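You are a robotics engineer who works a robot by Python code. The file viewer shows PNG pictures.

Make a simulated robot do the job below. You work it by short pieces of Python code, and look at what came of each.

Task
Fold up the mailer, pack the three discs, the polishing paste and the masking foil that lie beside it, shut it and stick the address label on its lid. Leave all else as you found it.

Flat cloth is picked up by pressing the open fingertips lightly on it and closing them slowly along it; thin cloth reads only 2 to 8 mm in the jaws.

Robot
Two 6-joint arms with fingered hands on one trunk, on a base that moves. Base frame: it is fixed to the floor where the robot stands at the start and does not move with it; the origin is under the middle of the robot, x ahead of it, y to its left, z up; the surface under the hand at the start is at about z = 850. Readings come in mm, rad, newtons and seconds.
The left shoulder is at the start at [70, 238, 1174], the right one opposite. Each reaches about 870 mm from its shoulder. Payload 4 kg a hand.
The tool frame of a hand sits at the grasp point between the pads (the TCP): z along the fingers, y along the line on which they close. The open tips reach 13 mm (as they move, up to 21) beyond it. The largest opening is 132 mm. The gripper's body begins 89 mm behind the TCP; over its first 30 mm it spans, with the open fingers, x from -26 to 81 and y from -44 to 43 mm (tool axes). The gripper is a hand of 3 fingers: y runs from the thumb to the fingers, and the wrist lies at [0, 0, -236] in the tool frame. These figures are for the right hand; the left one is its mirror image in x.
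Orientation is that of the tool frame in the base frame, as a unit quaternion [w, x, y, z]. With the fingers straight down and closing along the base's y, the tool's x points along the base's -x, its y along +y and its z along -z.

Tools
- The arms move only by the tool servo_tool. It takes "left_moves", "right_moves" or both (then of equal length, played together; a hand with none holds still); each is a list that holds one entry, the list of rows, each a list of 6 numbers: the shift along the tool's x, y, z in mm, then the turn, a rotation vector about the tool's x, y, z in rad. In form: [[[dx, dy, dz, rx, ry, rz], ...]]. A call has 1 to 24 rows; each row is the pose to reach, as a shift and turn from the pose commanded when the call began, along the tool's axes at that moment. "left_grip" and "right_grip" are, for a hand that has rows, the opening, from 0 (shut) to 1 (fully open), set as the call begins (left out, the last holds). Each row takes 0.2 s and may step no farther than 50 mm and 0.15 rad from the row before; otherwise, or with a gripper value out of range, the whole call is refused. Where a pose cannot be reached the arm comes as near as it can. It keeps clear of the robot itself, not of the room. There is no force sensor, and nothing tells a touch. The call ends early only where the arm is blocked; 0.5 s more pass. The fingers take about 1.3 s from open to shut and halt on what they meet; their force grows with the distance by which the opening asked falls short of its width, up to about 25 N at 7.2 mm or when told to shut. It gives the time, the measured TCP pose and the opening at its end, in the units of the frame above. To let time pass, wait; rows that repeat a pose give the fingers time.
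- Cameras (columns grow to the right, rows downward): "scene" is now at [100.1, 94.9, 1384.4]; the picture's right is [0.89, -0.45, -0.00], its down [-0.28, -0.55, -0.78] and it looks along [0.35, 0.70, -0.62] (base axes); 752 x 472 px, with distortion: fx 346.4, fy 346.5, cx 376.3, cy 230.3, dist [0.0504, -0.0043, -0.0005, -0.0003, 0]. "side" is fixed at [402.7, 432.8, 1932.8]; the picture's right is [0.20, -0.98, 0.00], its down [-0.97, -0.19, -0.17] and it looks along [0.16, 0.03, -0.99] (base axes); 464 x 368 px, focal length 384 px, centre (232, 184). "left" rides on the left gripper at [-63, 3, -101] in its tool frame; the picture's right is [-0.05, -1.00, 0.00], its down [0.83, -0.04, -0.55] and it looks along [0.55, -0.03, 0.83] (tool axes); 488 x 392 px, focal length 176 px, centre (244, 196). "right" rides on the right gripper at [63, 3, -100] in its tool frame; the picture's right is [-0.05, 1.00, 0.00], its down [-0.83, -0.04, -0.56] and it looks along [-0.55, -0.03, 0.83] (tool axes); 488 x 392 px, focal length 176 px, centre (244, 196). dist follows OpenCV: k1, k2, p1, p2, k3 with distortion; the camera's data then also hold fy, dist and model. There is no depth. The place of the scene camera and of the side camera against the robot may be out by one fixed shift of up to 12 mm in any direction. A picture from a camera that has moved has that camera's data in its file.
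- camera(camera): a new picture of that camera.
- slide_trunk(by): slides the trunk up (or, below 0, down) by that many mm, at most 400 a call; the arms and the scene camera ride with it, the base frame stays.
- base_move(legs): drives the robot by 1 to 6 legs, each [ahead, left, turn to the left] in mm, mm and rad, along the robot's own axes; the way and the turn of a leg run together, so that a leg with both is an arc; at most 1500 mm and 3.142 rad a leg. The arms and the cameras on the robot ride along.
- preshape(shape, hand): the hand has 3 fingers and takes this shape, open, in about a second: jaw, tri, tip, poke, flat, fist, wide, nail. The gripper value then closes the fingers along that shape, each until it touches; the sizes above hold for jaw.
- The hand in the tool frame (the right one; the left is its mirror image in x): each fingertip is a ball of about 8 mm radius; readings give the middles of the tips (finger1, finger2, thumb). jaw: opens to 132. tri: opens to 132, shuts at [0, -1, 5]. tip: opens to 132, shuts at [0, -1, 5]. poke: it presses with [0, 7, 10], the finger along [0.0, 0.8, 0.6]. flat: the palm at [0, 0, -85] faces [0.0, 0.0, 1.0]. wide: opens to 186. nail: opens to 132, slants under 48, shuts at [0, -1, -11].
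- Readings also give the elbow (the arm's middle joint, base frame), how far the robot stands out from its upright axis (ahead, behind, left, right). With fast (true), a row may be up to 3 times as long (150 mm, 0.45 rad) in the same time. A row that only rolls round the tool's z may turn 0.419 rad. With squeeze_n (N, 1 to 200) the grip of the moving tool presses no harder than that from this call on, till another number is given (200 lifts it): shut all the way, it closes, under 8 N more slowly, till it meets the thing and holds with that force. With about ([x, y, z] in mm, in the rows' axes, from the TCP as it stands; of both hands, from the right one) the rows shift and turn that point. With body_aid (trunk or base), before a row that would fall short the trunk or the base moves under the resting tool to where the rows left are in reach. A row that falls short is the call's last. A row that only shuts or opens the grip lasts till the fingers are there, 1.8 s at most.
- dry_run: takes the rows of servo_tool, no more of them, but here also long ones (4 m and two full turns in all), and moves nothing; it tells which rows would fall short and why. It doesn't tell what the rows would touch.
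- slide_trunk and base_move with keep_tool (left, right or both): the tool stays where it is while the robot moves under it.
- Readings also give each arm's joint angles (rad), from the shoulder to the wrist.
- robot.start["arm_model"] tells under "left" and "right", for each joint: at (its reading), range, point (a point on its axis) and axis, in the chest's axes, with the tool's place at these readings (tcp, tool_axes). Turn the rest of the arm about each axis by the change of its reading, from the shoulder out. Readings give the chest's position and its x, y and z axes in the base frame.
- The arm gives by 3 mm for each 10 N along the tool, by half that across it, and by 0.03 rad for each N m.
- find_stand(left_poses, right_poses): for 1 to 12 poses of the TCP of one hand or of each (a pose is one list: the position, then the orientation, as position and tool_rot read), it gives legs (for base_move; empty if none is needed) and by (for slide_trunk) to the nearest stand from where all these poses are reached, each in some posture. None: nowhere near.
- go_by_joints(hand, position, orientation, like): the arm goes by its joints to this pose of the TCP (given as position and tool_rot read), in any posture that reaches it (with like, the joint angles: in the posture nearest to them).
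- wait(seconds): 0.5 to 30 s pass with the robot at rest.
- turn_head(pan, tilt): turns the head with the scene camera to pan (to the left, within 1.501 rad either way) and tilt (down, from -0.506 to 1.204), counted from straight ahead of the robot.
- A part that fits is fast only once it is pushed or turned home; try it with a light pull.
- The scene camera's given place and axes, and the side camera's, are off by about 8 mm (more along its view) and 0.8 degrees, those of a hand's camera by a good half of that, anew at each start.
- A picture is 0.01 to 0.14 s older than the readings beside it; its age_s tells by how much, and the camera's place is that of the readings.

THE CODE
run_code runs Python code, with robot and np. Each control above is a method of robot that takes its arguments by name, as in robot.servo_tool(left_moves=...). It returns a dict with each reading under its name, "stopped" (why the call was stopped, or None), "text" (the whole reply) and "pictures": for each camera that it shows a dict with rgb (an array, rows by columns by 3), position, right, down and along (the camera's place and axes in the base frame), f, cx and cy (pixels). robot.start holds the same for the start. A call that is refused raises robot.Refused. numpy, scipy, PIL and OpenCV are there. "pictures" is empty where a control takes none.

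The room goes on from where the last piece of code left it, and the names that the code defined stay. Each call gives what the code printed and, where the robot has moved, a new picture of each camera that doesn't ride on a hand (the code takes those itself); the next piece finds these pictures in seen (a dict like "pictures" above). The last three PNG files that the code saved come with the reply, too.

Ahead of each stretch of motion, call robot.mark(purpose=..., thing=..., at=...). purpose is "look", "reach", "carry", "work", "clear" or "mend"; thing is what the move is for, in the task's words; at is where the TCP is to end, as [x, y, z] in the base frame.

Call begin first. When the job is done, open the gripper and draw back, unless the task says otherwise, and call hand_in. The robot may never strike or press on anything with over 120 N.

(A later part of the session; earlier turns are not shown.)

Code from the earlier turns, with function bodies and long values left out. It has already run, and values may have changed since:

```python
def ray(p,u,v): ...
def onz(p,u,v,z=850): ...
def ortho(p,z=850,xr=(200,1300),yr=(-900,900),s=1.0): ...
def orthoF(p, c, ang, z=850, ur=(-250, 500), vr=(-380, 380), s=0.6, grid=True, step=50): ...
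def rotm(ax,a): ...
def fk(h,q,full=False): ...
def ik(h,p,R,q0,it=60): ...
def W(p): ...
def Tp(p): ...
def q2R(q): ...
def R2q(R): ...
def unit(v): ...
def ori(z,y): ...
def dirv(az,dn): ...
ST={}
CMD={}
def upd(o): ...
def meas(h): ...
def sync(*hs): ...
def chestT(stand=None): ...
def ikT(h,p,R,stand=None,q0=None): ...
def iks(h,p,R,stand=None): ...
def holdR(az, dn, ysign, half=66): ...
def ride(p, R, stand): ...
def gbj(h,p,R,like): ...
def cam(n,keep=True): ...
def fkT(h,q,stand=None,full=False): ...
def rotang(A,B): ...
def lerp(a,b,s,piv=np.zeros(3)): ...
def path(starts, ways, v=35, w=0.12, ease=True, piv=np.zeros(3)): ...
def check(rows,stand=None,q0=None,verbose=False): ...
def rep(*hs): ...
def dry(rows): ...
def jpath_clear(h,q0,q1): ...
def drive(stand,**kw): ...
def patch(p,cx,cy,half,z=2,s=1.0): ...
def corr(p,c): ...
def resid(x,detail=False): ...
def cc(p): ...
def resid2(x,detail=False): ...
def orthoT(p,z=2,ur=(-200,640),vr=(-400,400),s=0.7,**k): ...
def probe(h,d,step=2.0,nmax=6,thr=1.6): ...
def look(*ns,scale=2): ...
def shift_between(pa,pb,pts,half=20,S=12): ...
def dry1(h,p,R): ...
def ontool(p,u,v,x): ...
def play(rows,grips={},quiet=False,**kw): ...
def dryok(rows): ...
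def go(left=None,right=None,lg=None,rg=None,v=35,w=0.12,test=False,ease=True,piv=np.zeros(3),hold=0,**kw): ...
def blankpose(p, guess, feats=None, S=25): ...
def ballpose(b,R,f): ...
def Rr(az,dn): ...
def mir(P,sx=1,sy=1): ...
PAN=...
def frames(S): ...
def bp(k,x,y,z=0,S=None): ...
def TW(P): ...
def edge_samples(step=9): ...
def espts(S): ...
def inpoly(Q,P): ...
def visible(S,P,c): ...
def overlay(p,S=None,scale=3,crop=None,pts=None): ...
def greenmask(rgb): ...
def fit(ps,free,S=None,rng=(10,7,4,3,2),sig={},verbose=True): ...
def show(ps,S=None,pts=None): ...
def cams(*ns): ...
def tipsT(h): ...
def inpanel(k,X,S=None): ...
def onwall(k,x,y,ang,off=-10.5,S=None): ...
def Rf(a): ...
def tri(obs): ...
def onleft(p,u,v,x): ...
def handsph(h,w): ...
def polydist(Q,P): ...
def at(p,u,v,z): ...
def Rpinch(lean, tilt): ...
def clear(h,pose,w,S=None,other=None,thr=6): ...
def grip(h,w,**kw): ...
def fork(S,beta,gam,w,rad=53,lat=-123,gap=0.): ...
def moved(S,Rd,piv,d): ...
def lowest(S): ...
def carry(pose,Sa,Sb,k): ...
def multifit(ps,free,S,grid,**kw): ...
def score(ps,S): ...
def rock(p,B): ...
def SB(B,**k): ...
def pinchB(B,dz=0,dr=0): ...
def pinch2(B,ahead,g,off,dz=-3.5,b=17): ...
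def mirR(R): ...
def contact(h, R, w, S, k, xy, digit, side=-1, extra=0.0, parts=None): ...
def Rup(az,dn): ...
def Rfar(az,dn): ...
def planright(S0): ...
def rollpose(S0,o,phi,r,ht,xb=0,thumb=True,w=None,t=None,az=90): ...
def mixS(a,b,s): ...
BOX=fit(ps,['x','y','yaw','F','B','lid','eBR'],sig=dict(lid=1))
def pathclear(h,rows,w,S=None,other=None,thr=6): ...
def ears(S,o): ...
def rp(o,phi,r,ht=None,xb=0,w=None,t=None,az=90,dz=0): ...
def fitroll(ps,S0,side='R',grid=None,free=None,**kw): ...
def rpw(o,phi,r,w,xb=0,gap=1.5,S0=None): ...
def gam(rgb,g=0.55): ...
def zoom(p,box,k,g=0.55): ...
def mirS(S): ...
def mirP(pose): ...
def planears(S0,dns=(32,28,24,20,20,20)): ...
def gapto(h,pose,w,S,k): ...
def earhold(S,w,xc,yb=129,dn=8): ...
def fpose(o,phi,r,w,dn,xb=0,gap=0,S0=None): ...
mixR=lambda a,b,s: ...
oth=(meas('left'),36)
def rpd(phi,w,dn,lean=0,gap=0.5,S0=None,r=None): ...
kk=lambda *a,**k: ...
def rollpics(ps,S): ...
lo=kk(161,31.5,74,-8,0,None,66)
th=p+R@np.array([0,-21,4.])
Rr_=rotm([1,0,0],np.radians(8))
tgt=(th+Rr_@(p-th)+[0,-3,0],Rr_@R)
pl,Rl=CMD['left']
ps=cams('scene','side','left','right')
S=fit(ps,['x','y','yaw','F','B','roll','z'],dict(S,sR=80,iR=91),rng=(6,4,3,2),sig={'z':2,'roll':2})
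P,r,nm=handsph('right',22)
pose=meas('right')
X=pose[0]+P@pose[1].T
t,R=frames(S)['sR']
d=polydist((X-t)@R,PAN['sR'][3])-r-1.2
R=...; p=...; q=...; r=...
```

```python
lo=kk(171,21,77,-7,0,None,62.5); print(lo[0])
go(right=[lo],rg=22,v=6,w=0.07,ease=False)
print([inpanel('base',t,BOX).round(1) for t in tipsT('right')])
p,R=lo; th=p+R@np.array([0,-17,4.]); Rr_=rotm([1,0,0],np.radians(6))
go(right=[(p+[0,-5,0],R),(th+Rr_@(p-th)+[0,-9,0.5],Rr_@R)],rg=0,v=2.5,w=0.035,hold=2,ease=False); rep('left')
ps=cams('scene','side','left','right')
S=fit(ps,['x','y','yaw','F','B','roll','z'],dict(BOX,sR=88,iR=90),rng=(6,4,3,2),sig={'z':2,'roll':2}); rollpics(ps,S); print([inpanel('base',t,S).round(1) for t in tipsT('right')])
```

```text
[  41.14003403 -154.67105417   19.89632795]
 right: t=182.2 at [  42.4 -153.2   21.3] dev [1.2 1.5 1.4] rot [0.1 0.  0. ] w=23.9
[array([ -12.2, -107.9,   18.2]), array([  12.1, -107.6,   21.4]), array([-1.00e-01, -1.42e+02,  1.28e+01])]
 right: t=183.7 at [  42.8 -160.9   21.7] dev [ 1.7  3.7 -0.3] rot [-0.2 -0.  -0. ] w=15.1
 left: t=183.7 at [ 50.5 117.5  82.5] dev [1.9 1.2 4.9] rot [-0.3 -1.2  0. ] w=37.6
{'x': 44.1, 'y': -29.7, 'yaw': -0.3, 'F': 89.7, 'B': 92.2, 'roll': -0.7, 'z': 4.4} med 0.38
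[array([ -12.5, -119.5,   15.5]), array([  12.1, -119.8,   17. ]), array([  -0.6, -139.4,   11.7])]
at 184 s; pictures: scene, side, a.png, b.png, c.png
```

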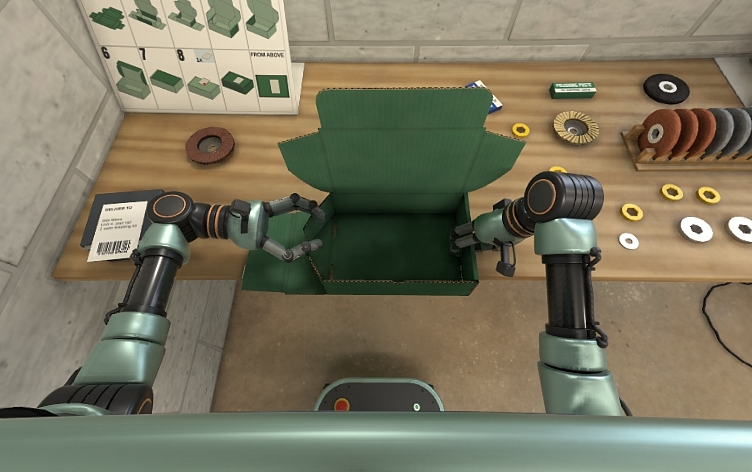

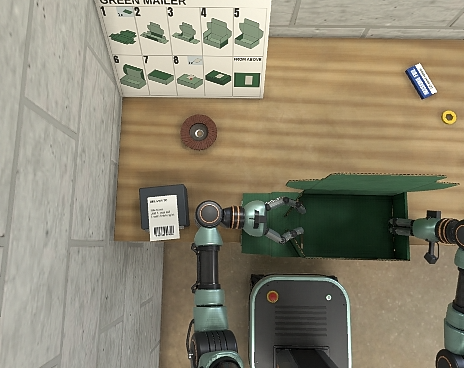

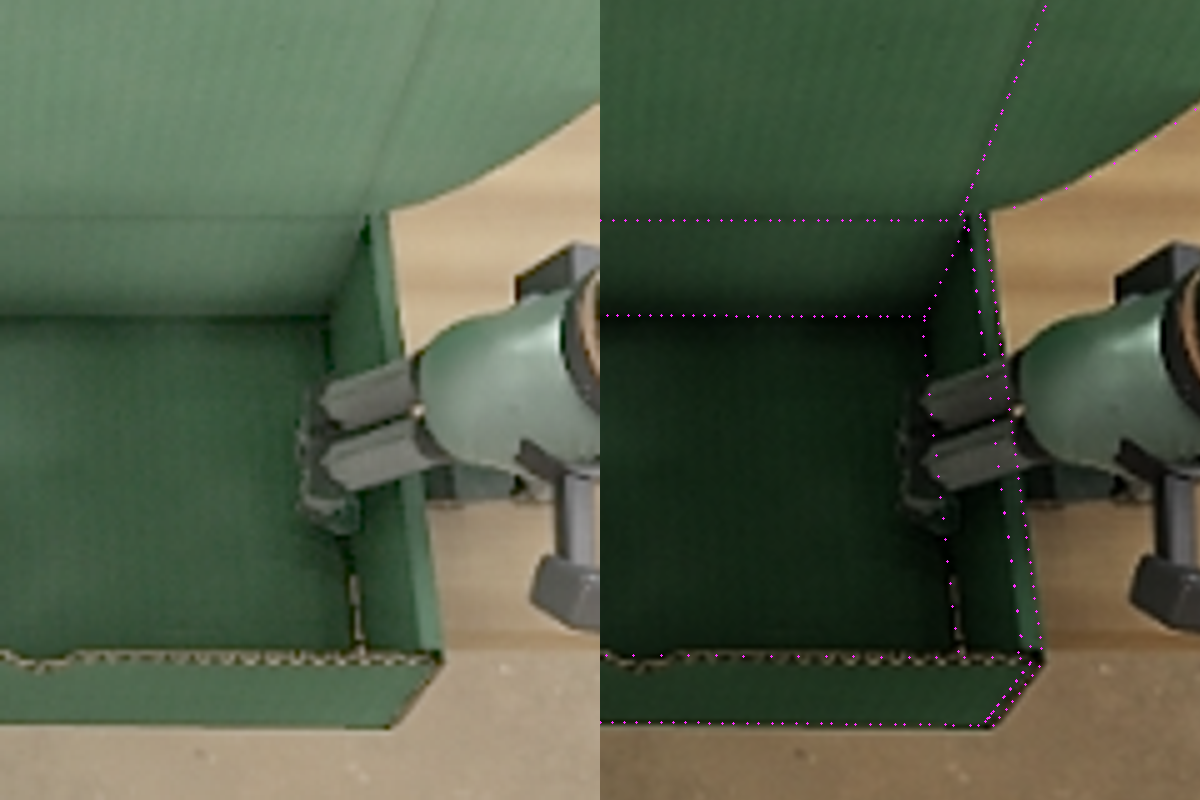

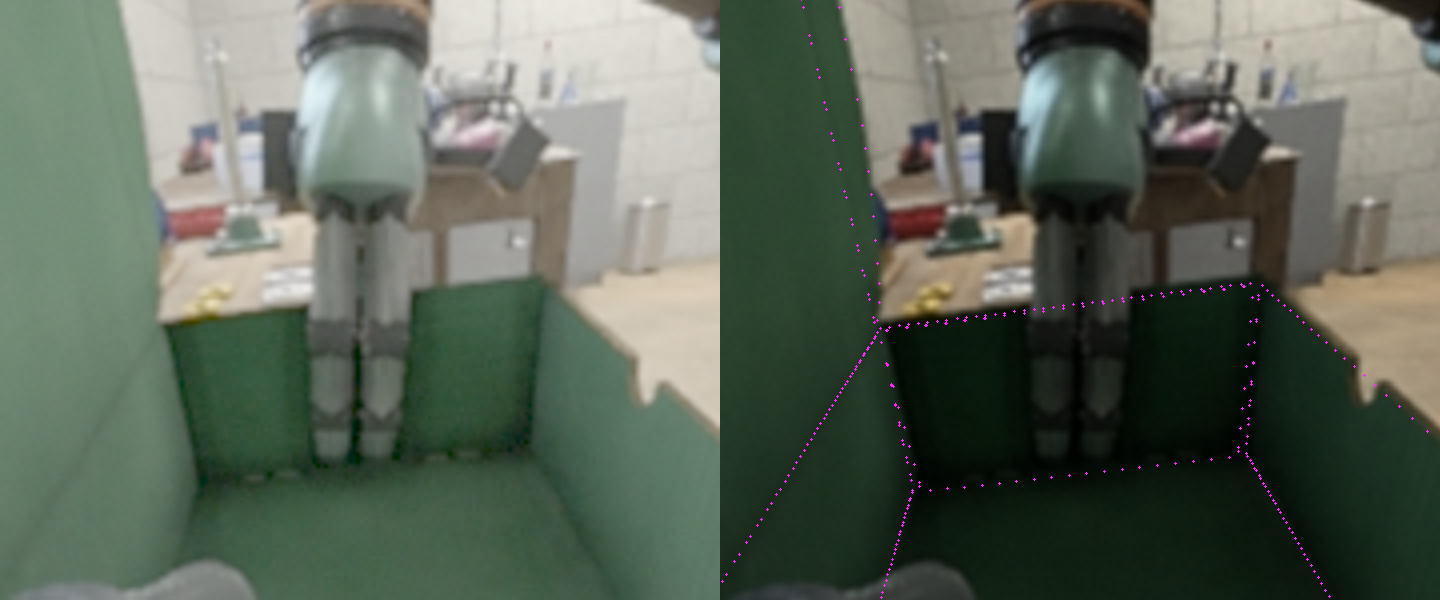

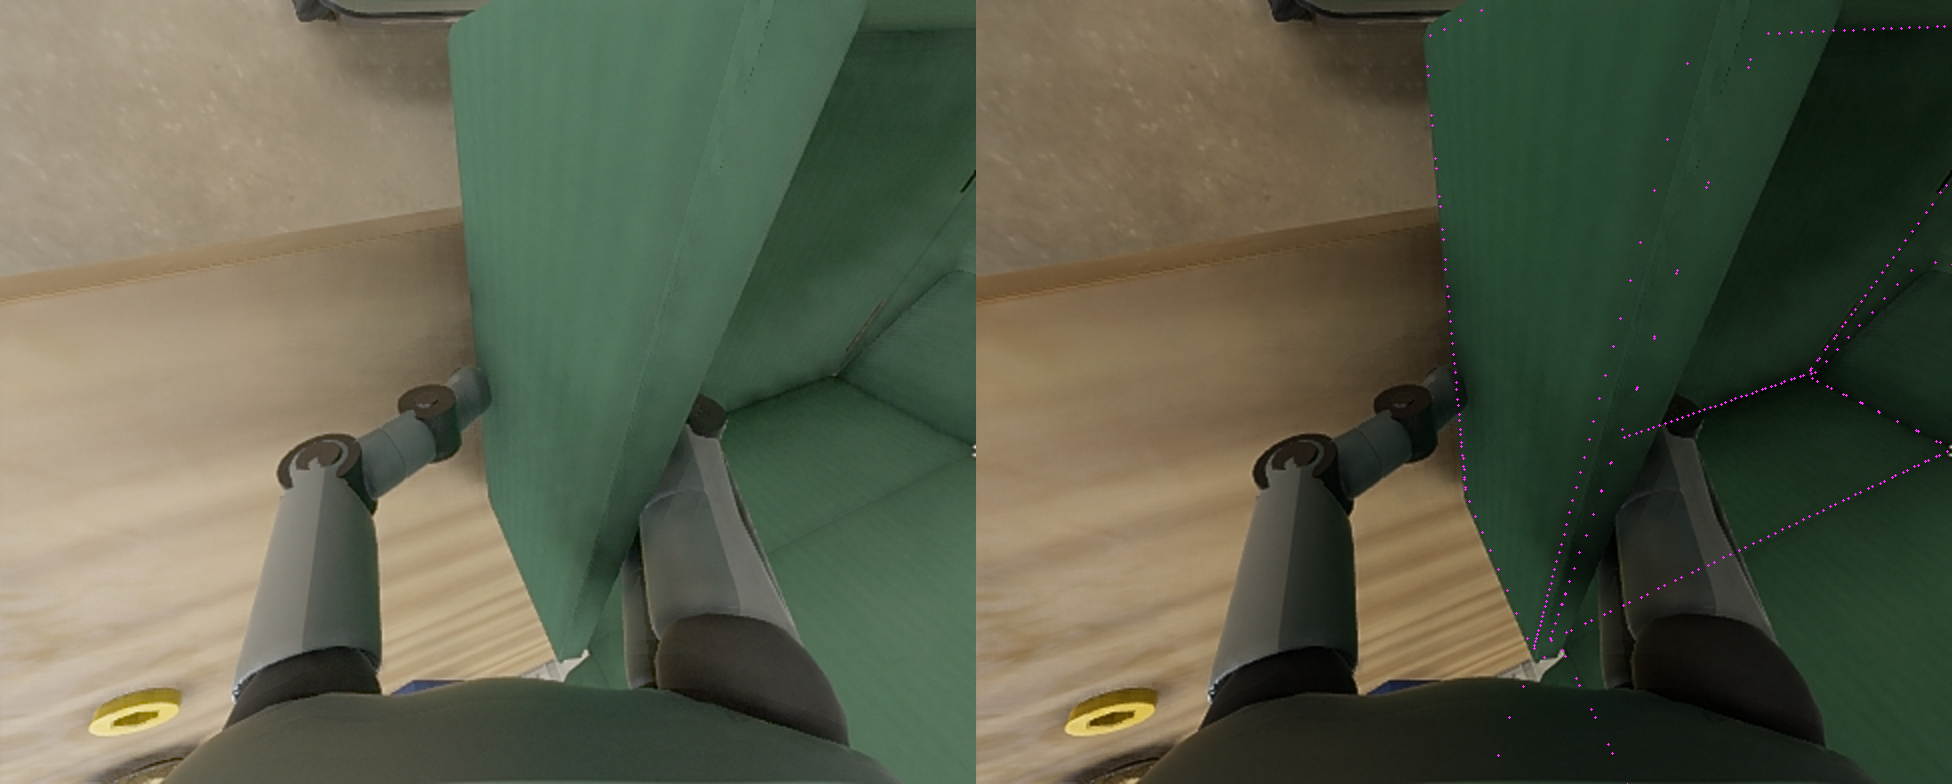

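```python
p,R=CMD['right']; Rr_=rotm([1,0,0],np.radians(-4))
go(right=[(p+[0,2.5,-5],Rr_@R)],v=3,w=0.04,ease=False)
grip('right',44)
ps=cams('scene','side','left','right')
S=fit(ps,['x','y','yaw','F','B','roll','z'],dict(BOX,y=-29.5,sR=90,iR=90),rng=(6,4,3,2),sig={'z':2,'roll':2}); rollpics(ps,S); print([inpanel('base',t,S).round(1) for t in tipsT('right')])
```

```text
right: t=184.4 at [  42.5 -161.3   17.9] dev [1.3 0.7 0.9] rot [ 0.2 -0.1 -0.1] w=13.9
right width 45.3 [[12.1, 29.1, 4.7], [-12.1, 29.4, 5.5], [0.1, -29.8, 2.7]] t 186.1
{'x': 44.0, 'y': -29.8, 'yaw': -0.4, 'F': 90.1, 'B': 92.1, 'roll': -0.8, 'z': 4.8} med 0.38
[array([-11.5, -99.4,  16.5]), array([ 12.6, -99.7,  18.8]), array([   0.3, -157. ,    3.8])]
at 186 s; pictures: scene, side, a.png, b.png, c.png
```

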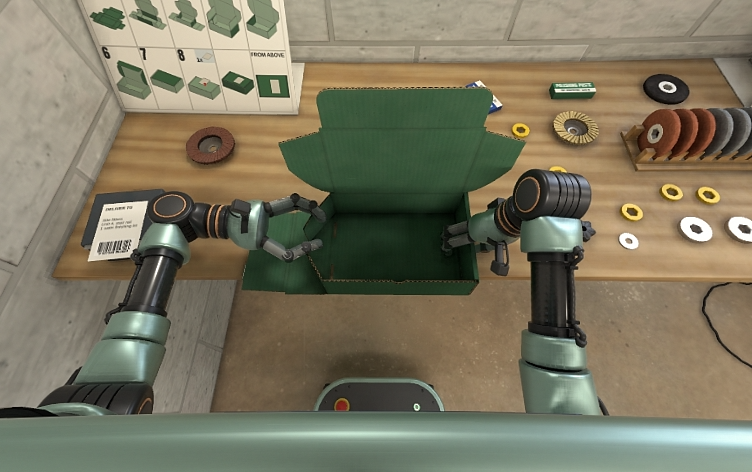

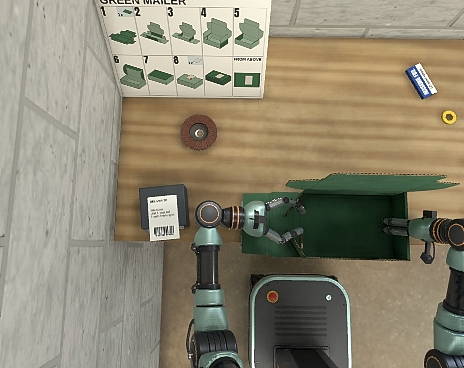

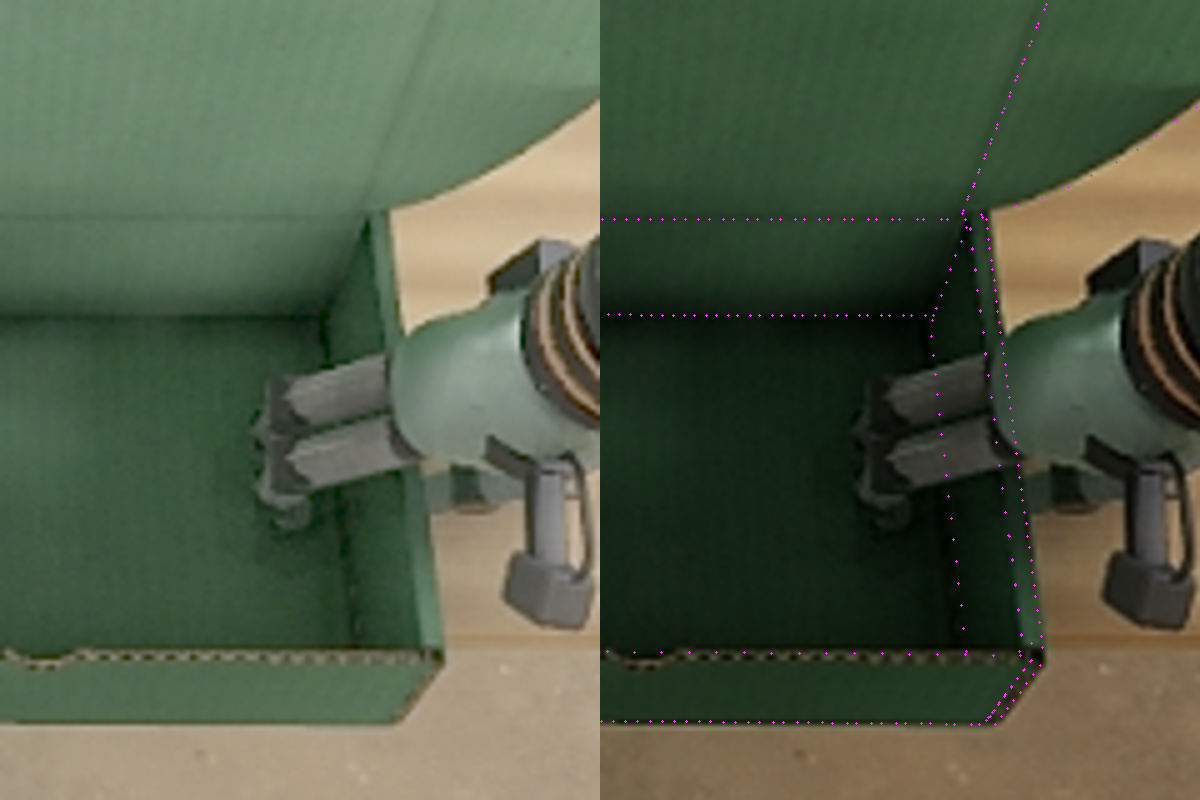

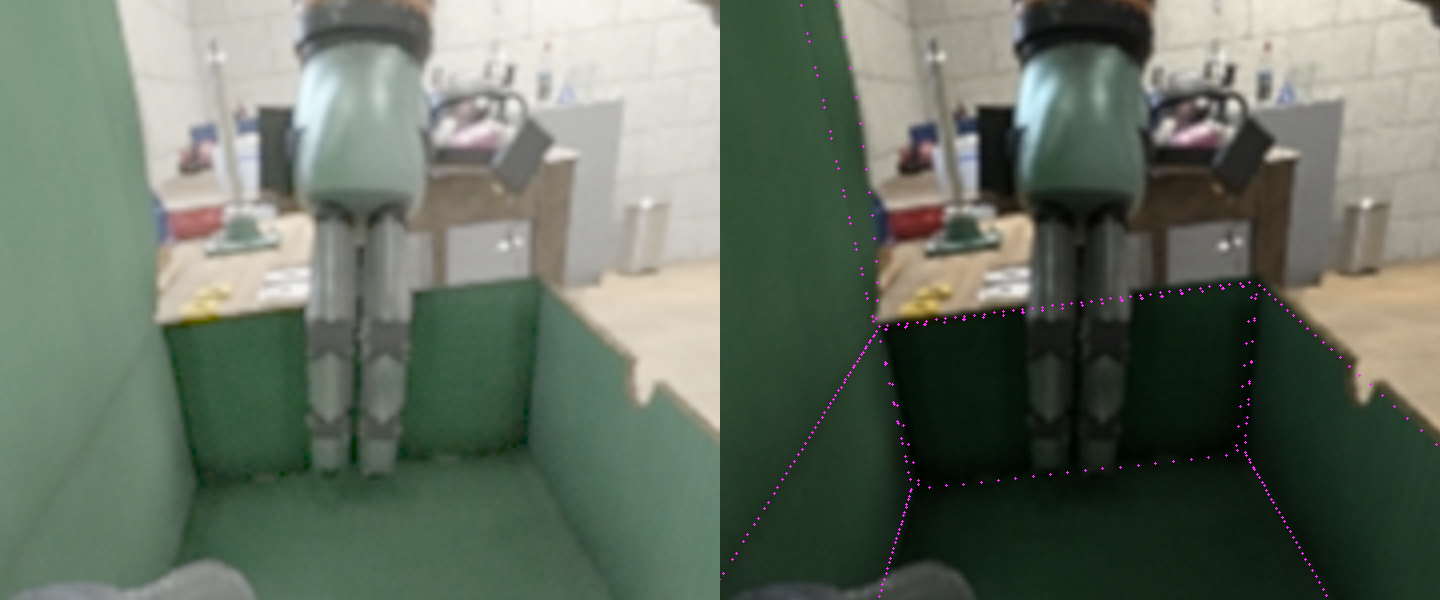

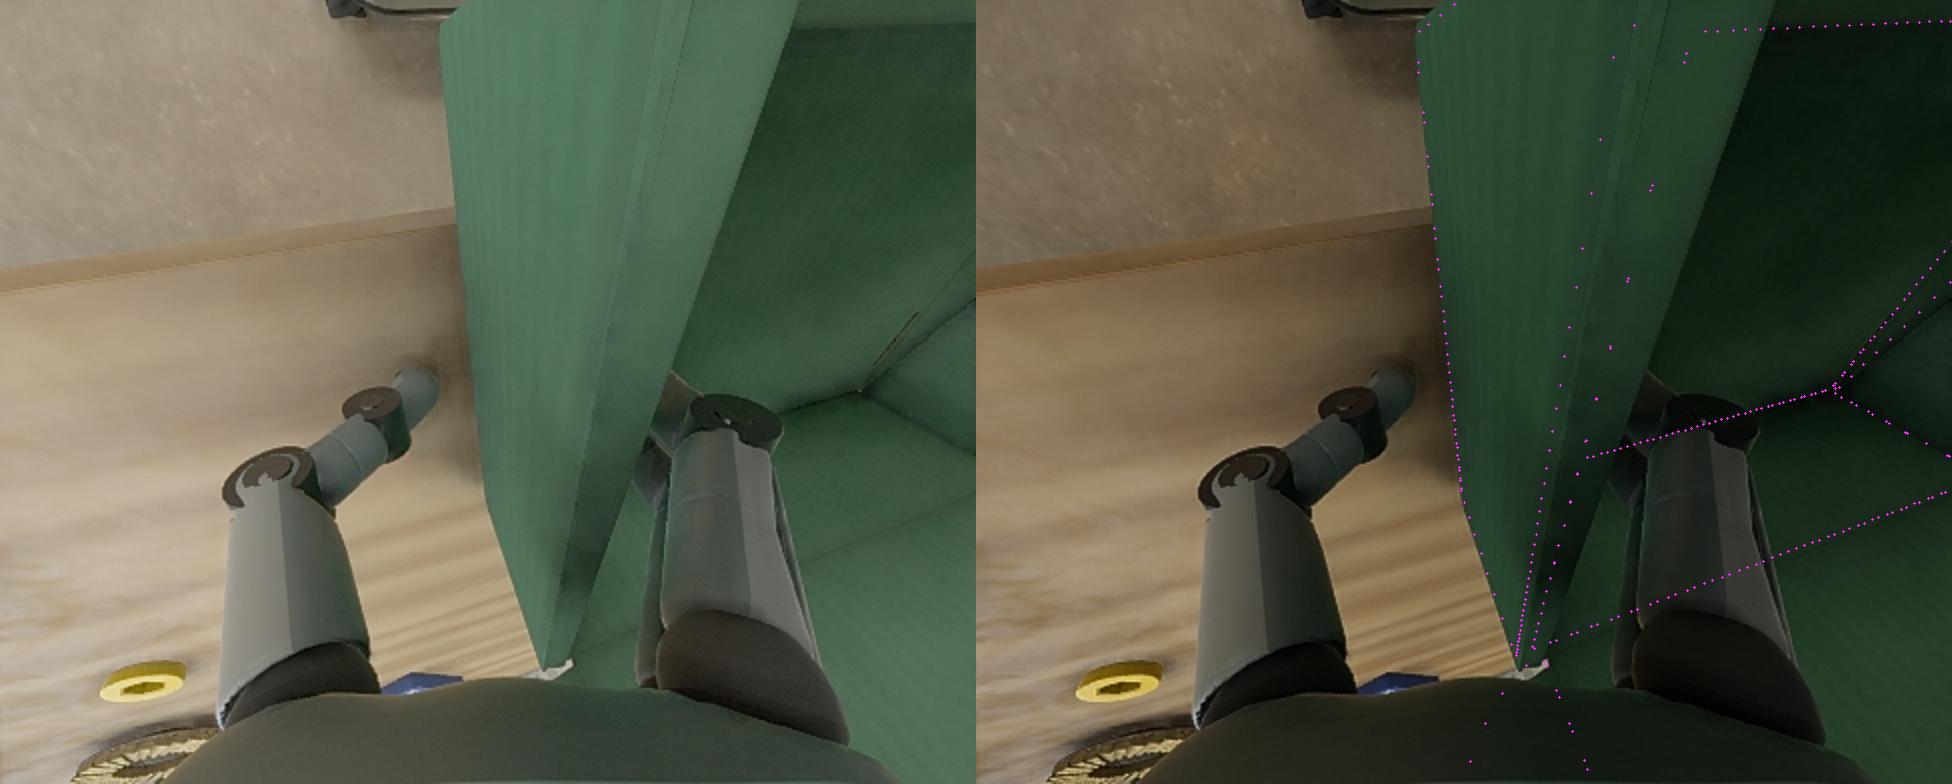

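```python
BOX.update(x=44,y=-29.8,yaw=-0.4,F=86,B=86,oR=90,sR=90,iR=89,eFR=90,eBR=90,eFL=69,eBL=69,z=1.7,roll=0)
stand=(-369.5,-46,chestT()[0][2]); print(chestT()[0])
RF=Rfar(90+BOX['yaw'],45); pF=bp('F',-89-56,-45,0)
print(pF,clear('right',(pF,RF),36,BOX,None,10))
q,e=ikT('right',pF,RF,stand,np.array(ST['right_joint angles'])); print(q.round(2),e)
M=mirS(BOX)
def mk(f,*a,**k):
    global BOX
    B0=BOX; BOX=mirS(B0)
    try: r=f(*a,**k)
    finally: BOX=B0
    return (mirP(r[0]),r[1],mirS(r[2]))+tuple(r[3:])
keysL=[mk(rp,0,0,40,None,-72,60,0,62,-17),mk(rp,25,4,42,None,-72,60,0,64,-5),mk(rp,50,7,46,None,-60,60,10,74,-1),mk(rp,72,10,54,None,-25,60,20,86),mk(rpw,88,16,62,70,0,8),mk(rpw,90,52,60,70),mk(rpd,105,70,55,-5),mk(rpd,145,42,66,-8),mk(rpd,161,31,76,-7,0,None,64),mk(rpd,178,10,72,-7,0,None,62)]
q=np.array(ST['left_joint angles']); q[6]=-1.5
for k in keysL:
    (p,R),w,S_=k[:3]; q,e=ikT('left',p,R,stand,q); print(S_['oL'],S_['iL']*2,p.round(0),q.round(2),round(e,1),[c for c in clear('left',(p,R),w,S_,((pF,RF),3)) if c[0][0]!='e'])
```

```text
[-371.68986676    1.34980652  479.6       ]
[-49.21825518 -74.15029988  57.56358681] []
[ 2.75 -0.06  0.    0.03  1.26 -2.01  1.08] 75.57845033577891
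0 0.0 [-28. 232. -63.] [ 0.89  1.82  0.    1.85  2.86 -0.99 -0.58] 35.5 [('iL', 'f21', 1.4), ('table', 'f2tip', 1.3)]
25 4.0 [-28. 226.   6.] [ 0.57  2.31  0.    1.42  2.86 -1.33 -0.88] 226.0 [('iL', 'f1tip', 1.8)]
50 7.0 [-17. 201.  62.] [ 0.23  2.57  0.    0.81  2.86 -1.9  -0.75] 332.2 [('iL', 'f1tip', -2.2)]
72 10.0 [ 19. 163. 100.] [-0.08  2.57  0.    0.3   2.86 -2.01 -0.77] 460.1 [('iL', 'f1tip', -0.8)]
88 16.0 [ 45. 115. 108.] [-0.13  2.57  0.    0.31  2.86 -2.01 -0.71] 503.7 [('iL', 'f1tip', -0.0)]
90 52.0 [45. 90. 99.] [-0.22  2.57  0.    0.32  2.86 -2.01 -1.01] 471.5 [('oL', 'thtip', 1.2), ('iL', 'f1tip', 0.0)]
90 105.0 [44. 80. 57.] [-0.12  2.57  0.    0.76  2.86 -2.01 -1.18] 427.6 [('oL', 'thtip', 0.1), ('iL', 'f1tip', -0.8)]
90 145.0 [44. 88. 36.] [-0.07  2.57  0.    0.93  2.86 -2.01 -1.28] 389.9 [('oL', 'thtip', 0.1), ('iL', 'f1tip', -0.6)]
90 161.0 [44. 90. 22.] [-0.07  2.57  0.    1.01  2.86 -2.01 -1.36] 375.9 [('base', 'thtip', 4.3), ('oL', 'thtip', -0.4), ('iL', 'f1tip', 0.4), ('table', 'thtip', 3.4)]
90 178.0 [ 44. 101.  18.] [-0.07  2.57  0.    0.98  2.86 -2.01 -1.35] 366.0 [('base', 'thtip', 2.7), ('oL', 'thtip', -0.5), ('sL', 'f12', 3.0), ('iL', 'f2tip', -2.8), ('table', 'thtip', 1.2)]
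at 186 s; pictures: none, as the robot has not moved
```

```python
stand=(-371,-46,1330)
q,e=ikT('right',pF,RF,stand,np.array(ST['right_joint angles'])); print(q.round(2),e)
q=np.array(ST['left_joint angles']); q[6]=-1.5
for k in keysL:
    (p,R),w,S_=k[:3]; q,e=ikT('left',p,R,stand,q); print(S_['oL'],S_['iL']*2,p.round(0),q.round(2),round(e,1))
```

```text
[-0.28 -0.24  0.    2.12  0.57 -1.84  0.1 ] 0.006562782693536479
0 0.0 [-28. 232. -63.] [-0.06  0.44  0.    0.65  2.23 -1.61 -2.43] 0.0
25 4.0 [-28. 226.   6.] [-0.31  0.55  0.    1.17  2.36 -1.42 -2.21] 0.0
50 7.0 [-17. 201.  62.] [-0.37  0.71  0.    1.54  2.22 -1.28 -1.93] 0.0
72 10.0 [ 19. 163. 100.] [-0.14  0.65  0.    1.66  1.87 -1.44 -1.59] 0.0
88 16.0 [ 45. 115. 108.] [ 0.01  0.45  0.    1.57  1.75 -1.58 -1.56] 0.2
90 52.0 [45. 90. 99.] [ 0.04  0.32  0.    1.86  1.23 -1.7  -1.27] 0.0
90 105.0 [44. 80. 57.] [-0.02  0.11  0.    1.97  0.74 -1.77 -1.32] 0.0
90 145.0 [44. 88. 36.] [-0.06 -0.03  0.    2.01  0.4  -1.79 -1.43] 0.1
90 161.0 [44. 90. 22.] [-0.05 -0.2   0.    1.99  0.05 -1.82 -1.57] 0.1
90 178.0 [ 44. 101.  18.] [-0.05 -0.07  0.    1.97  0.25 -1.8  -1.5 ] 0.0
at 186 s; pictures: none, as the robot has not moved
```

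```python
stand=(-371,-50,1330)
RF=Rfar(90+BOX['yaw'],37); pF=bp('F',-89-57,-54,0)
print(pF,clear('right',(pF,RF),36,BOX,None,12)); q,e=ikT('right',pF,RF,stand,np.array(ST['right_joint angles'])); print(q.round(2),e)
p,R=CMD['right']; pl,Rl=CMD['left']; RK=keysL[0][0][1]
wr=[(p+[-3,-4,30],R),(p+[-8,-6,84],mixR(R,RF,0.15)),(np.array([-25,-110,135.]),mixR(R,RF,0.7))]
wl=[(pl+[0,6,20],Rl),(pl+[-12,70,30],mixR(Rl,RK,0.15)),(np.array([-20,270,105.]),mixR(Rl,mirR(Rup(66,16)),0.6))]
rows=go(left=wl,right=wr,v=36,w=0.14,test=True)
for i in range(len(rows['left'])): print(i,clear('left',rows['left'][i],38,dict(BOX,B=90,F=89)),'|',clear('right',rows['right'][i],45,BOX))
```

```text
[-49.3508413  -83.14959357  58.56115086] [('eFR', 'f22', 5.7), ('oR', 'f22', 6.1), ('sR', 'f22', 2.1), ('iR', 'f22', 2.1)]
[-0.29 -0.09  0.    2.06  0.85 -1.72  0.14] 0.015341321753348644
right hand would fall short: row 3, 4, 5, 6, 7, 8, 9, 10, 11 (row 3: joint 5 at its end (1 is at the shoulder); short by 18.0 mm and 0.087 rad; another posture of the arm reaches the last pose; with body_aid the robot looks for a place from which the rows are in reach)
left fingertips at the last pose, as now bent (base frame): [[419.0, 408.0, 981.0], [436.0, 419.0, 969.0], [395.0, 416.0, 934.0]]
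right fingertips at the last pose, as now bent (base frame): [[493.0, 70.0, 996.0], [507.0, 57.0, 981.0], [453.0, 30.0, 975.0]]
 check left: n=11 err=0.1 margin=0.38 jump=0.15 end=[-0.47, 0.99, 0.0, 1.72, 2.33, -1.14, -1.27]
 check right: n=11 err=43.0 margin=0.00 jump=0.20 end=[-0.03, 0.16, 0.0, 2.19, 1.01, -2.0, 0.03]
0 [('eFL', 'th0', 3.4), ('eBL', 'f20', -2.3)] | []
1 [] | []
2 [] | []
3 [] | []
4 [] | []
5 [] | []
6 [] | []
7 [] | []
8 [] | []
9 [] | []
10 [] | []
at 186 s; pictures: scene, side
```

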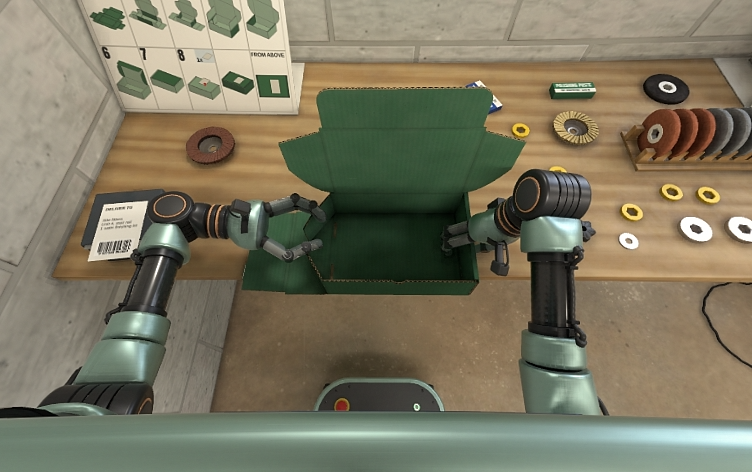

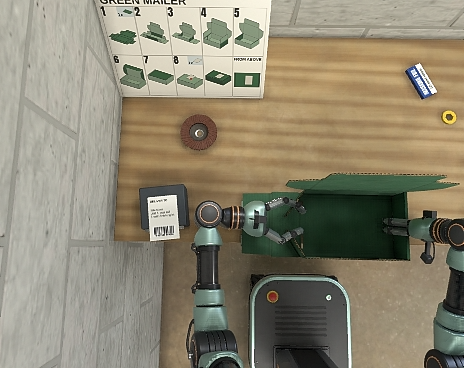

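```python
stand=(-371,-47,1330)
RF=Rfar(89+BOX['yaw'],39); pF=bp('F',-89-60,-53,0)
print(pF,clear('right',(pF,RF),30,BOX,None,12)); q,e=ikT('right',pF,RF,stand,np.array(ST['right_joint angles'])); print(q.round(2),e)
def Rdr(az,dn,roll):  # right hand: roll 0 = y up/inward, 90 = fingers far
    R=Rup(az,dn); return R@rotm([0,0,1],np.radians(roll))
print((Rdr(89,39,90)-Rfar(89,39)).round(2))
wr=[(p+[-3,-4,30],rotm([0,1,0],np.radians(-3))@R),(p+[-10,-4,82],ori(dirv(58,62),(0.25,1,0))),(np.array([-35,-85,128.]),Rdr(78,42,70))]
rows=go(left=wl,right=wr,v=36,w=0.14,test=True)
for i in range(len(rows['left'])): print(i,clear('left',rows['left'][i],38,dict(BOX,B=90,F=89)),'|',clear('right',rows['right'][i],45,BOX))
```

```text
[-49.55312436 -82.14815697  61.55384302] [('eFR', 'f22', 11.0), ('oR', 'f22', 11.0), ('sR', 'f22', 7.4), ('iR', 'f22', 7.4)]
[-0.3  -0.11  0.    2.1   0.8  -1.74  0.16] 0.020970734200587975
[[-0.  0.  0.]
 [ 0.  0.  0.]
 [-0.  0.  0.]]
 check left: n=14 err=0.3 margin=0.38 jump=0.12 end=[-0.47, 0.99, 0.0, 1.72, 2.33, -1.14, -1.27]
 check right: n=14 err=0.1 margin=0.15 jump=0.20 end=[-0.28, 0.15, 0.0, 2.34, 0.95, -1.67, 0.21]
0 [('eFL', 'th0', 3.4), ('eBL', 'f20', -2.3)] | []
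1 [] | []
2 [] | []
3 [] | []
4 [] | [('oR', 'thtip', 4.4), ('sR', 'thtip', 4.4)]
5 [] | [('eFR', 'thtip', 1.6), ('oR', 'thtip', -1.5), ('sR', 'thtip', -1.5), ('iR', 'thtip', 2.5)]
6 [] | [('eFR', 'thtip', 3.6), ('oR', 'thtip', 3.2), ('sR', 'thtip', 0.8), ('iR', 'thtip', 0.8)]
7 [] | []
8 [] | []
9 [] | []
10 [] | []
11 [] | []
12 [] | []
13 [] | []
at 186 s; pictures: scene, side
```

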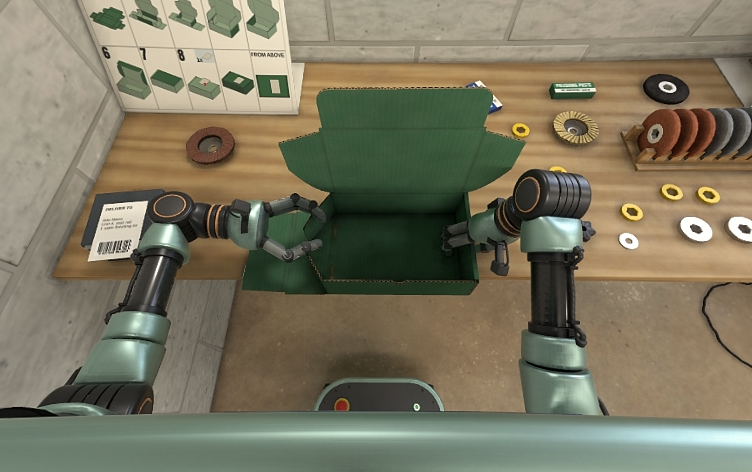

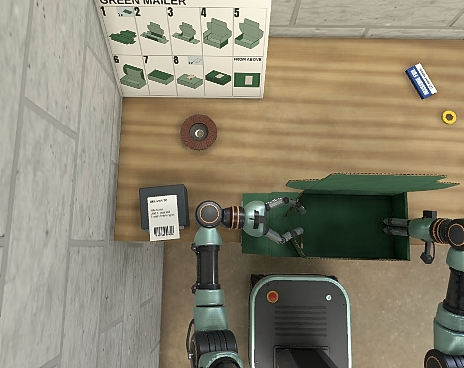

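```python
wr=[(p+[-3,-6,30],rotm([0,1,0],np.radians(-3))@R),(p+[-12,-12,90],rotm([1,0,0],np.radians(10))@rotm([0,1,0],np.radians(-8))@R),(np.array([-42,-88,126.]),Rdr(82,41,78))]
rows=go(left=wl,right=wr,v=36,w=0.16,test=True)
bad=[(i,clear('right',r,45,BOX)) for i,r in enumerate(rows['right']) if clear('right',r,45,BOX)]; print(bad)
if not bad:
    robot.mark(purpose='clear',thing='mailer: right double wall and left ears',at=W(wr[-1][0]).tolist())
    go(left=wl,right=wr,v=36,w=0.14)
    robot.mark(purpose='reach',thing='mailer: front wall and left flap',at=W(pF).tolist())
    drive(stand)
    ps=cams('scene','side','left','right')
    S=multifit(ps,['x','y','yaw','F','B','eFL','eBL','oR'],BOX,{'B':[82,88]},rng=(8,6,4,3,2)); show([ps[0],ps[1],ps[3]],S)
```

```text
check left: n=14 err=0.2 margin=0.38 jump=0.13 end=[-0.47, 0.99, 0.0, 1.72, 2.33, -1.14, -1.27]
 check right: n=14 err=0.2 margin=0.15 jump=0.24 end=[-0.27, 0.2, 0.0, 2.31, 1.03, -1.67, 0.31]
[(6, [('oR', 'thtip', 5.1), ('sR', 'thtip', 5.1)])]
at 186 s; pictures: scene, side
```

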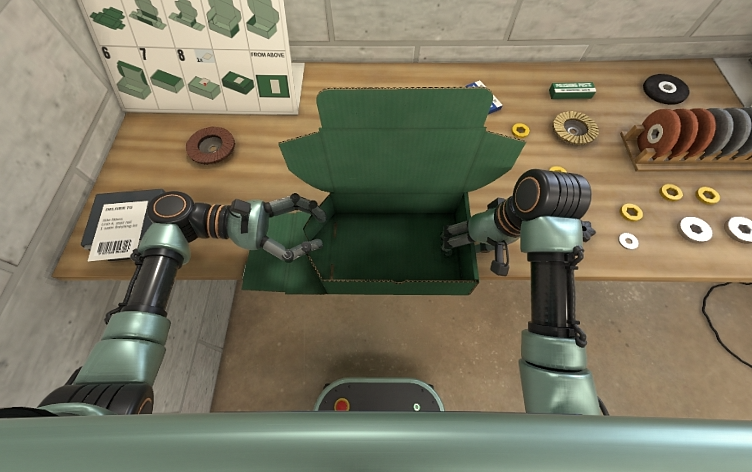

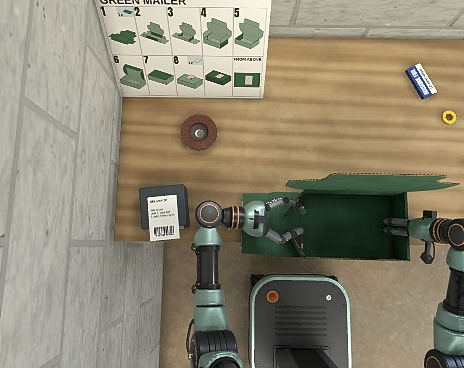

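```python
wr[1]=(wr[1][0]+[0,-2,8],wr[1][1])
robot.mark(purpose='clear',thing='mailer: right double wall and left ears',at=W(wr[-1][0]).tolist())
go(left=wl,right=wr,v=36,w=0.14)
robot.mark(purpose='reach',thing='mailer: front wall and left flap',at=W(pF).tolist())
drive(stand)
ps=cams('scene','side','left','right')
S=multifit(ps,['x','y','yaw','F','B','eFL','eBL','oR'],BOX,{'B':[82,88]},rng=(8,6,4,3,2)); show([ps[0],ps[1],ps[3]],S)
```

```text
left: t=190.5 at [-21.4 270.4 104.9] dev [-1.4  0.4 -0.1] rot [0.1 0.1 0.1] w=37.3
 right: t=190.5 at [-40.1 -87.5 125.4] dev [ 1.9  0.5 -0.6] rot [ 0.1  0.2 -0.1] w=43.9
None [-372.   -49.3  479.4] -0.05
score 0.55 {'x': 44.6, 'y': -29.9, 'yaw': -0.4, 'F': 86.5, 'B': 91.8, 'eFL': 57.8, 'eBL': 56.3, 'oR': 89.9}
at 192 s; pictures: scene, side, a.png, b.png, c.png
```

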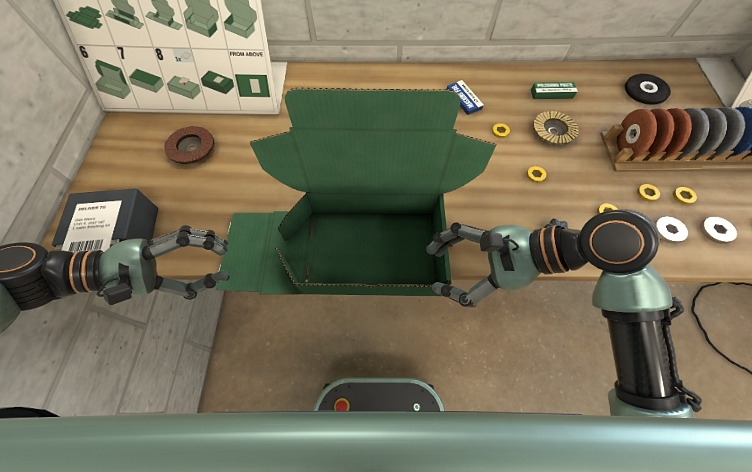

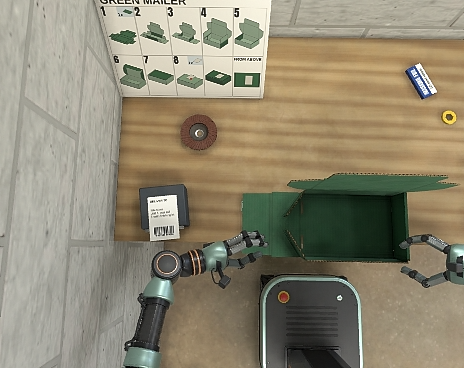

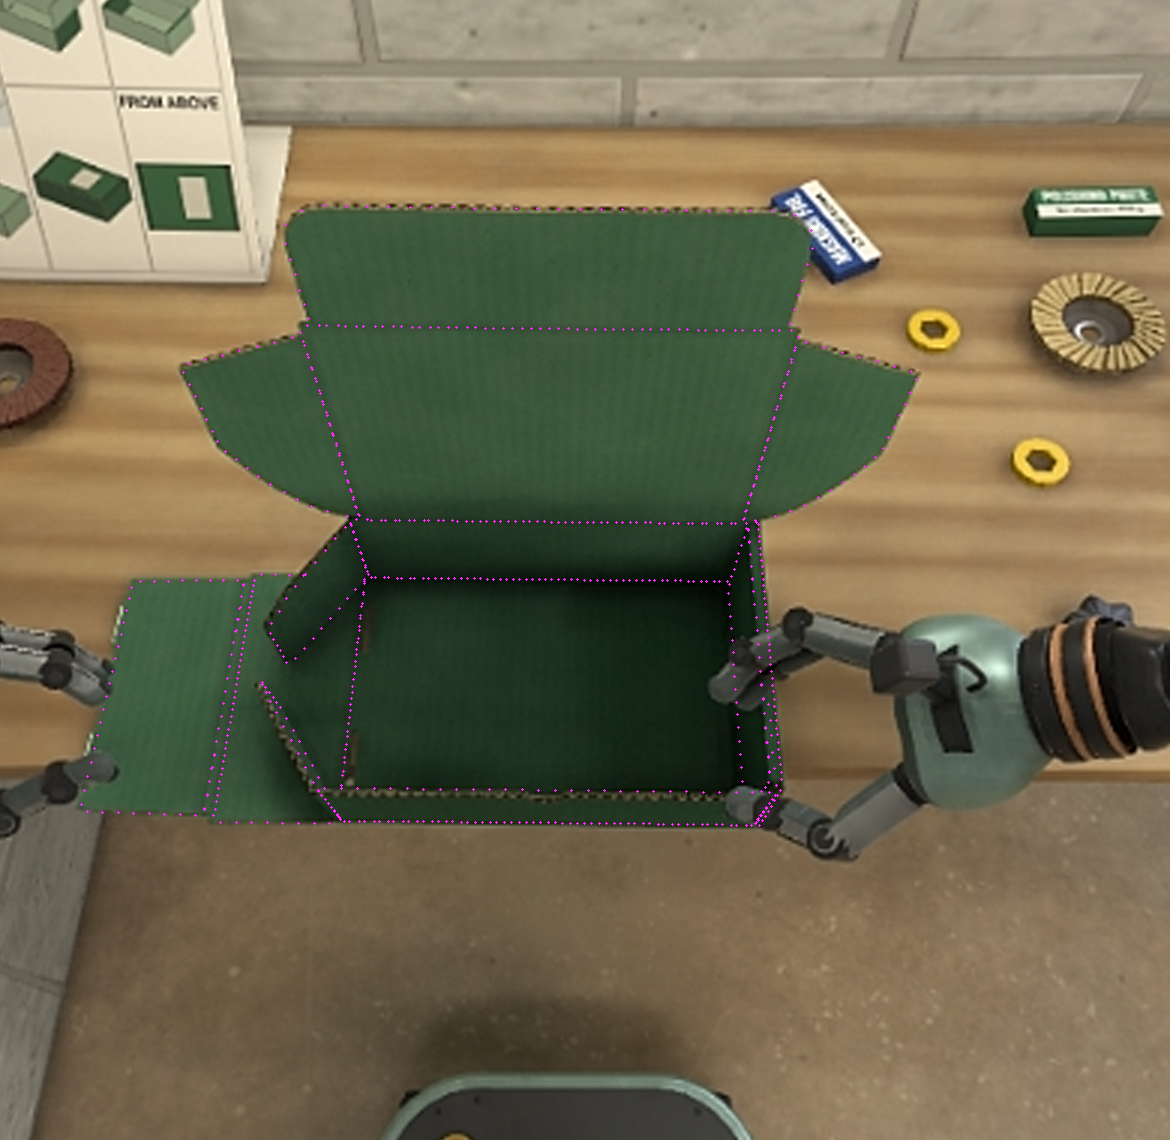

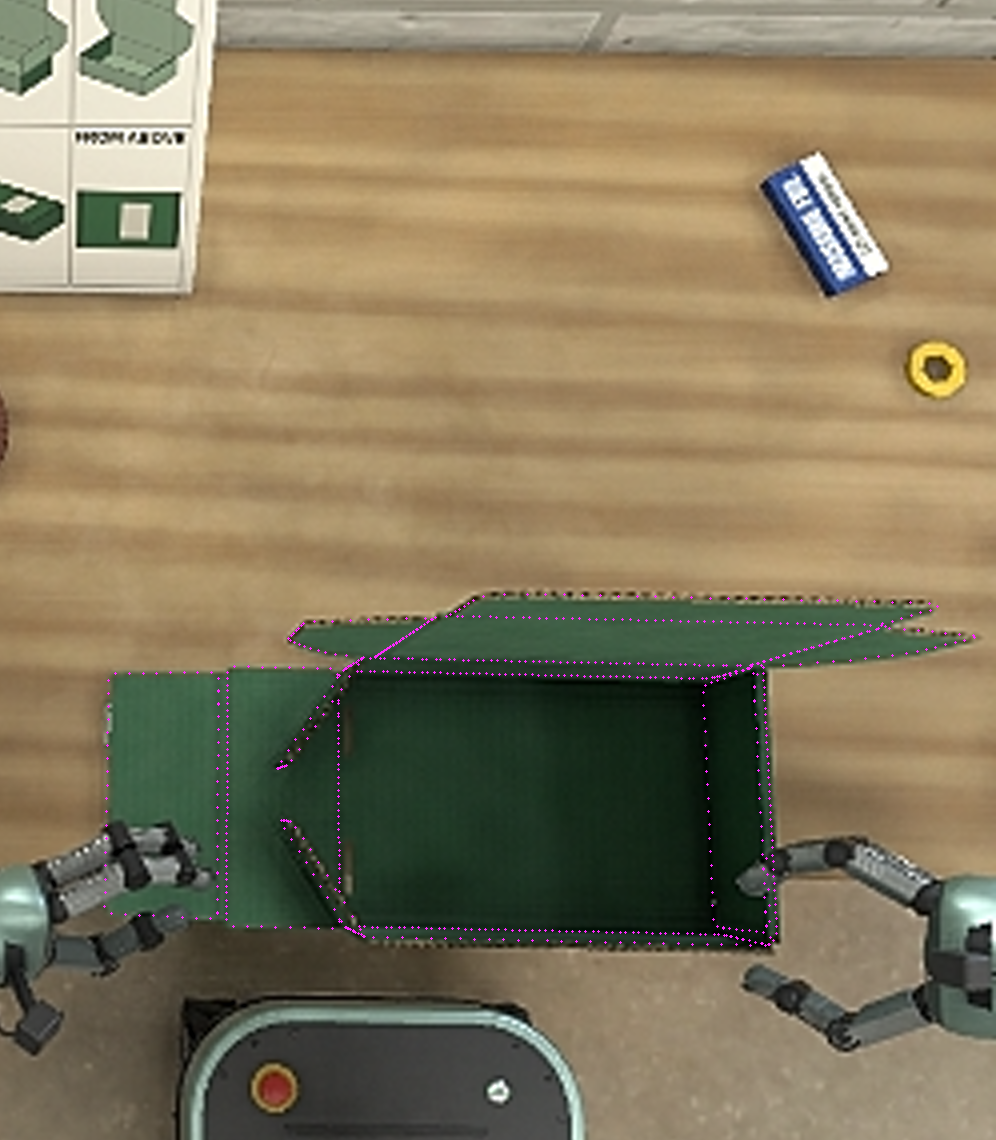

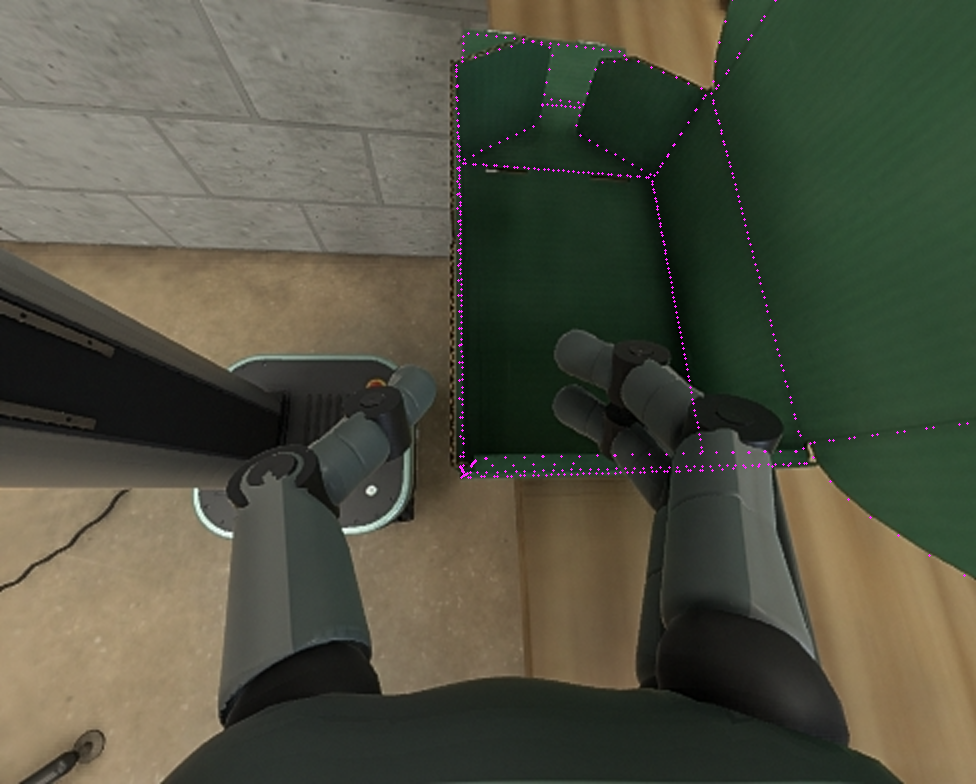

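```python
BOX.update({k:S[k] for k in('x','y','yaw','F','B','eFL','eBL')})
RF=Rfar(89+BOX['yaw'],39); pF=bp('F',-89-60,-53,0)+[-1.5,-1,0]
RE=mirR(Rfar(90-BOX['yaw'],17))
def earpush(e,w=88,S0=None):
    S_=dict(S0 or BOX,eFL=e,eBL=e,B=87,F=87)
    for yb in np.arange(230,40,-0.5):
        p=bp('base',0,yb,44,S_); g=[gapto('left',(p,RE),w,S_,k) for k in('eFL','eBL')]
        if min(g[0][0],g[1][0])<=0.9: break
    return (p,RE),w,S_,g
q=np.array(ST['left_joint angles']); q[6]=0
for e in(57,90,120,137,142,147,152,157):
    ps_,w,S_,g=earpush(e); q,er=ikT('left',*ps_,None,q); print(e,ps_[0].round(1),[(x[1],round(x[0],1),x[2].round(0).tolist()) for x in g],q.round(2),clear('left',ps_,w,S_,((pF,RF),3),5)[2:])
e0=earpush(57)[0]
wl=[((10,222,80),mixR(CMD['left'][1],RE,0.55)),(e0[0]+[0,32,8],RE),(e0[0]+[0,8,0],RE)]
wr=[(pF+[1,-26,40],RF),(pF+[0,-10,14],RF),(pF,RF)]
rows=go(left=wl,right=wr,v=32,w=0.14,test=True)
for i in range(len(rows['left'])): print(i,clear('left',rows['left'][i],88,BOX),'|',clear('right',rows['right'][i],36,BOX))
```

```text
57 [ 45.7 144.6  45.7] [('thtip', np.float64(3.9), [-130.0, 184.0, -13.0]), ('f1tip', np.float64(0.7), [141.0, 183.0, -9.0])] [ 0.06  0.44  0.    1.32  1.71 -1.63 -0.19] [('printer', 'wrist', 2.1)]
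90 [ 45.6 117.1  45.7] [('thtip', np.float64(4.1), [-130.0, 169.0, -13.0]), ('f1tip', np.float64(0.6), [141.0, 169.0, -9.0])] [ 0.05  0.39  0.    1.37  1.66 -1.61 -0.16] []
120 [45.4 95.6 45.7] [('thtip', np.float64(3.2), [-130.0, 168.0, -12.0]), ('f1tip', np.float64(0.5), [141.0, 170.0, -9.0])] [ 0.04  0.34  0.    1.4   1.61 -1.6  -0.13] []
137 [45.3 79.1 45.7] [('thtip', np.float64(2.6), [-130.0, 175.0, -11.0]), ('f1tip', np.float64(0.6), [141.0, 178.0, -9.0])] [ 0.04  0.3   0.    1.42  1.58 -1.59 -0.11] []
142 [45.3 72.6 45.7] [('thtip', np.float64(2.4), [-130.0, 179.0, -11.0]), ('f1tip', np.float64(0.8), [141.0, 182.0, -9.0])] [ 0.03  0.29  0.    1.43  1.56 -1.59 -0.11] []
147 [45.2 64.1 45.7] [('thtip', np.float64(2.0), [-130.0, 185.0, -11.0]), ('f1tip', np.float64(0.6), [141.0, 188.0, -9.0])] [ 0.03  0.27  0.    1.44  1.54 -1.58 -0.1 ] []
152 [45.2 53.6 45.7] [('thtip', np.float64(1.9), [-130.0, 193.0, -10.0]), ('f1tip', np.float64(0.7), [141.0, 196.0, -9.0])] [ 0.03  0.24  0.    1.45  1.52 -1.58 -0.09] []
157 [45.1 39.1 45.7] [('thtip', np.float64(1.7), [-130.0, 205.0, -10.0]), ('f1tip', np.float64(0.8), [141.0, 209.0, -9.0])] [ 0.03  0.2   0.    1.46  1.48 -1.58 -0.08] []
 check left: n=9 err=0.3 margin=0.36 jump=0.18 end=[0.07, 0.46, 0.0, 1.3, 1.72, -1.64, -0.2]
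 check right: n=9 err=0.3 margin=0.23 jump=0.05 end=[-0.29, -0.12, 0.0, 2.1, 0.79, -1.75, 0.16]
0 [] | []
1 [] | []
2 [] | []
3 [] | []
4 [] | []
5 [('printer', 'wrist', 11.5), ('label', 'wrist', 11.3)] | []
6 [('printer', 'wrist', -0.4), ('label', 'wrist', 4.6)] | []
7 [('printer', 'wrist', -7.2), ('label', 'wrist', 7.1)] | []
8 [('printer', 'wrist', -3.2)] | []
at 192 s; pictures: scene, side
```

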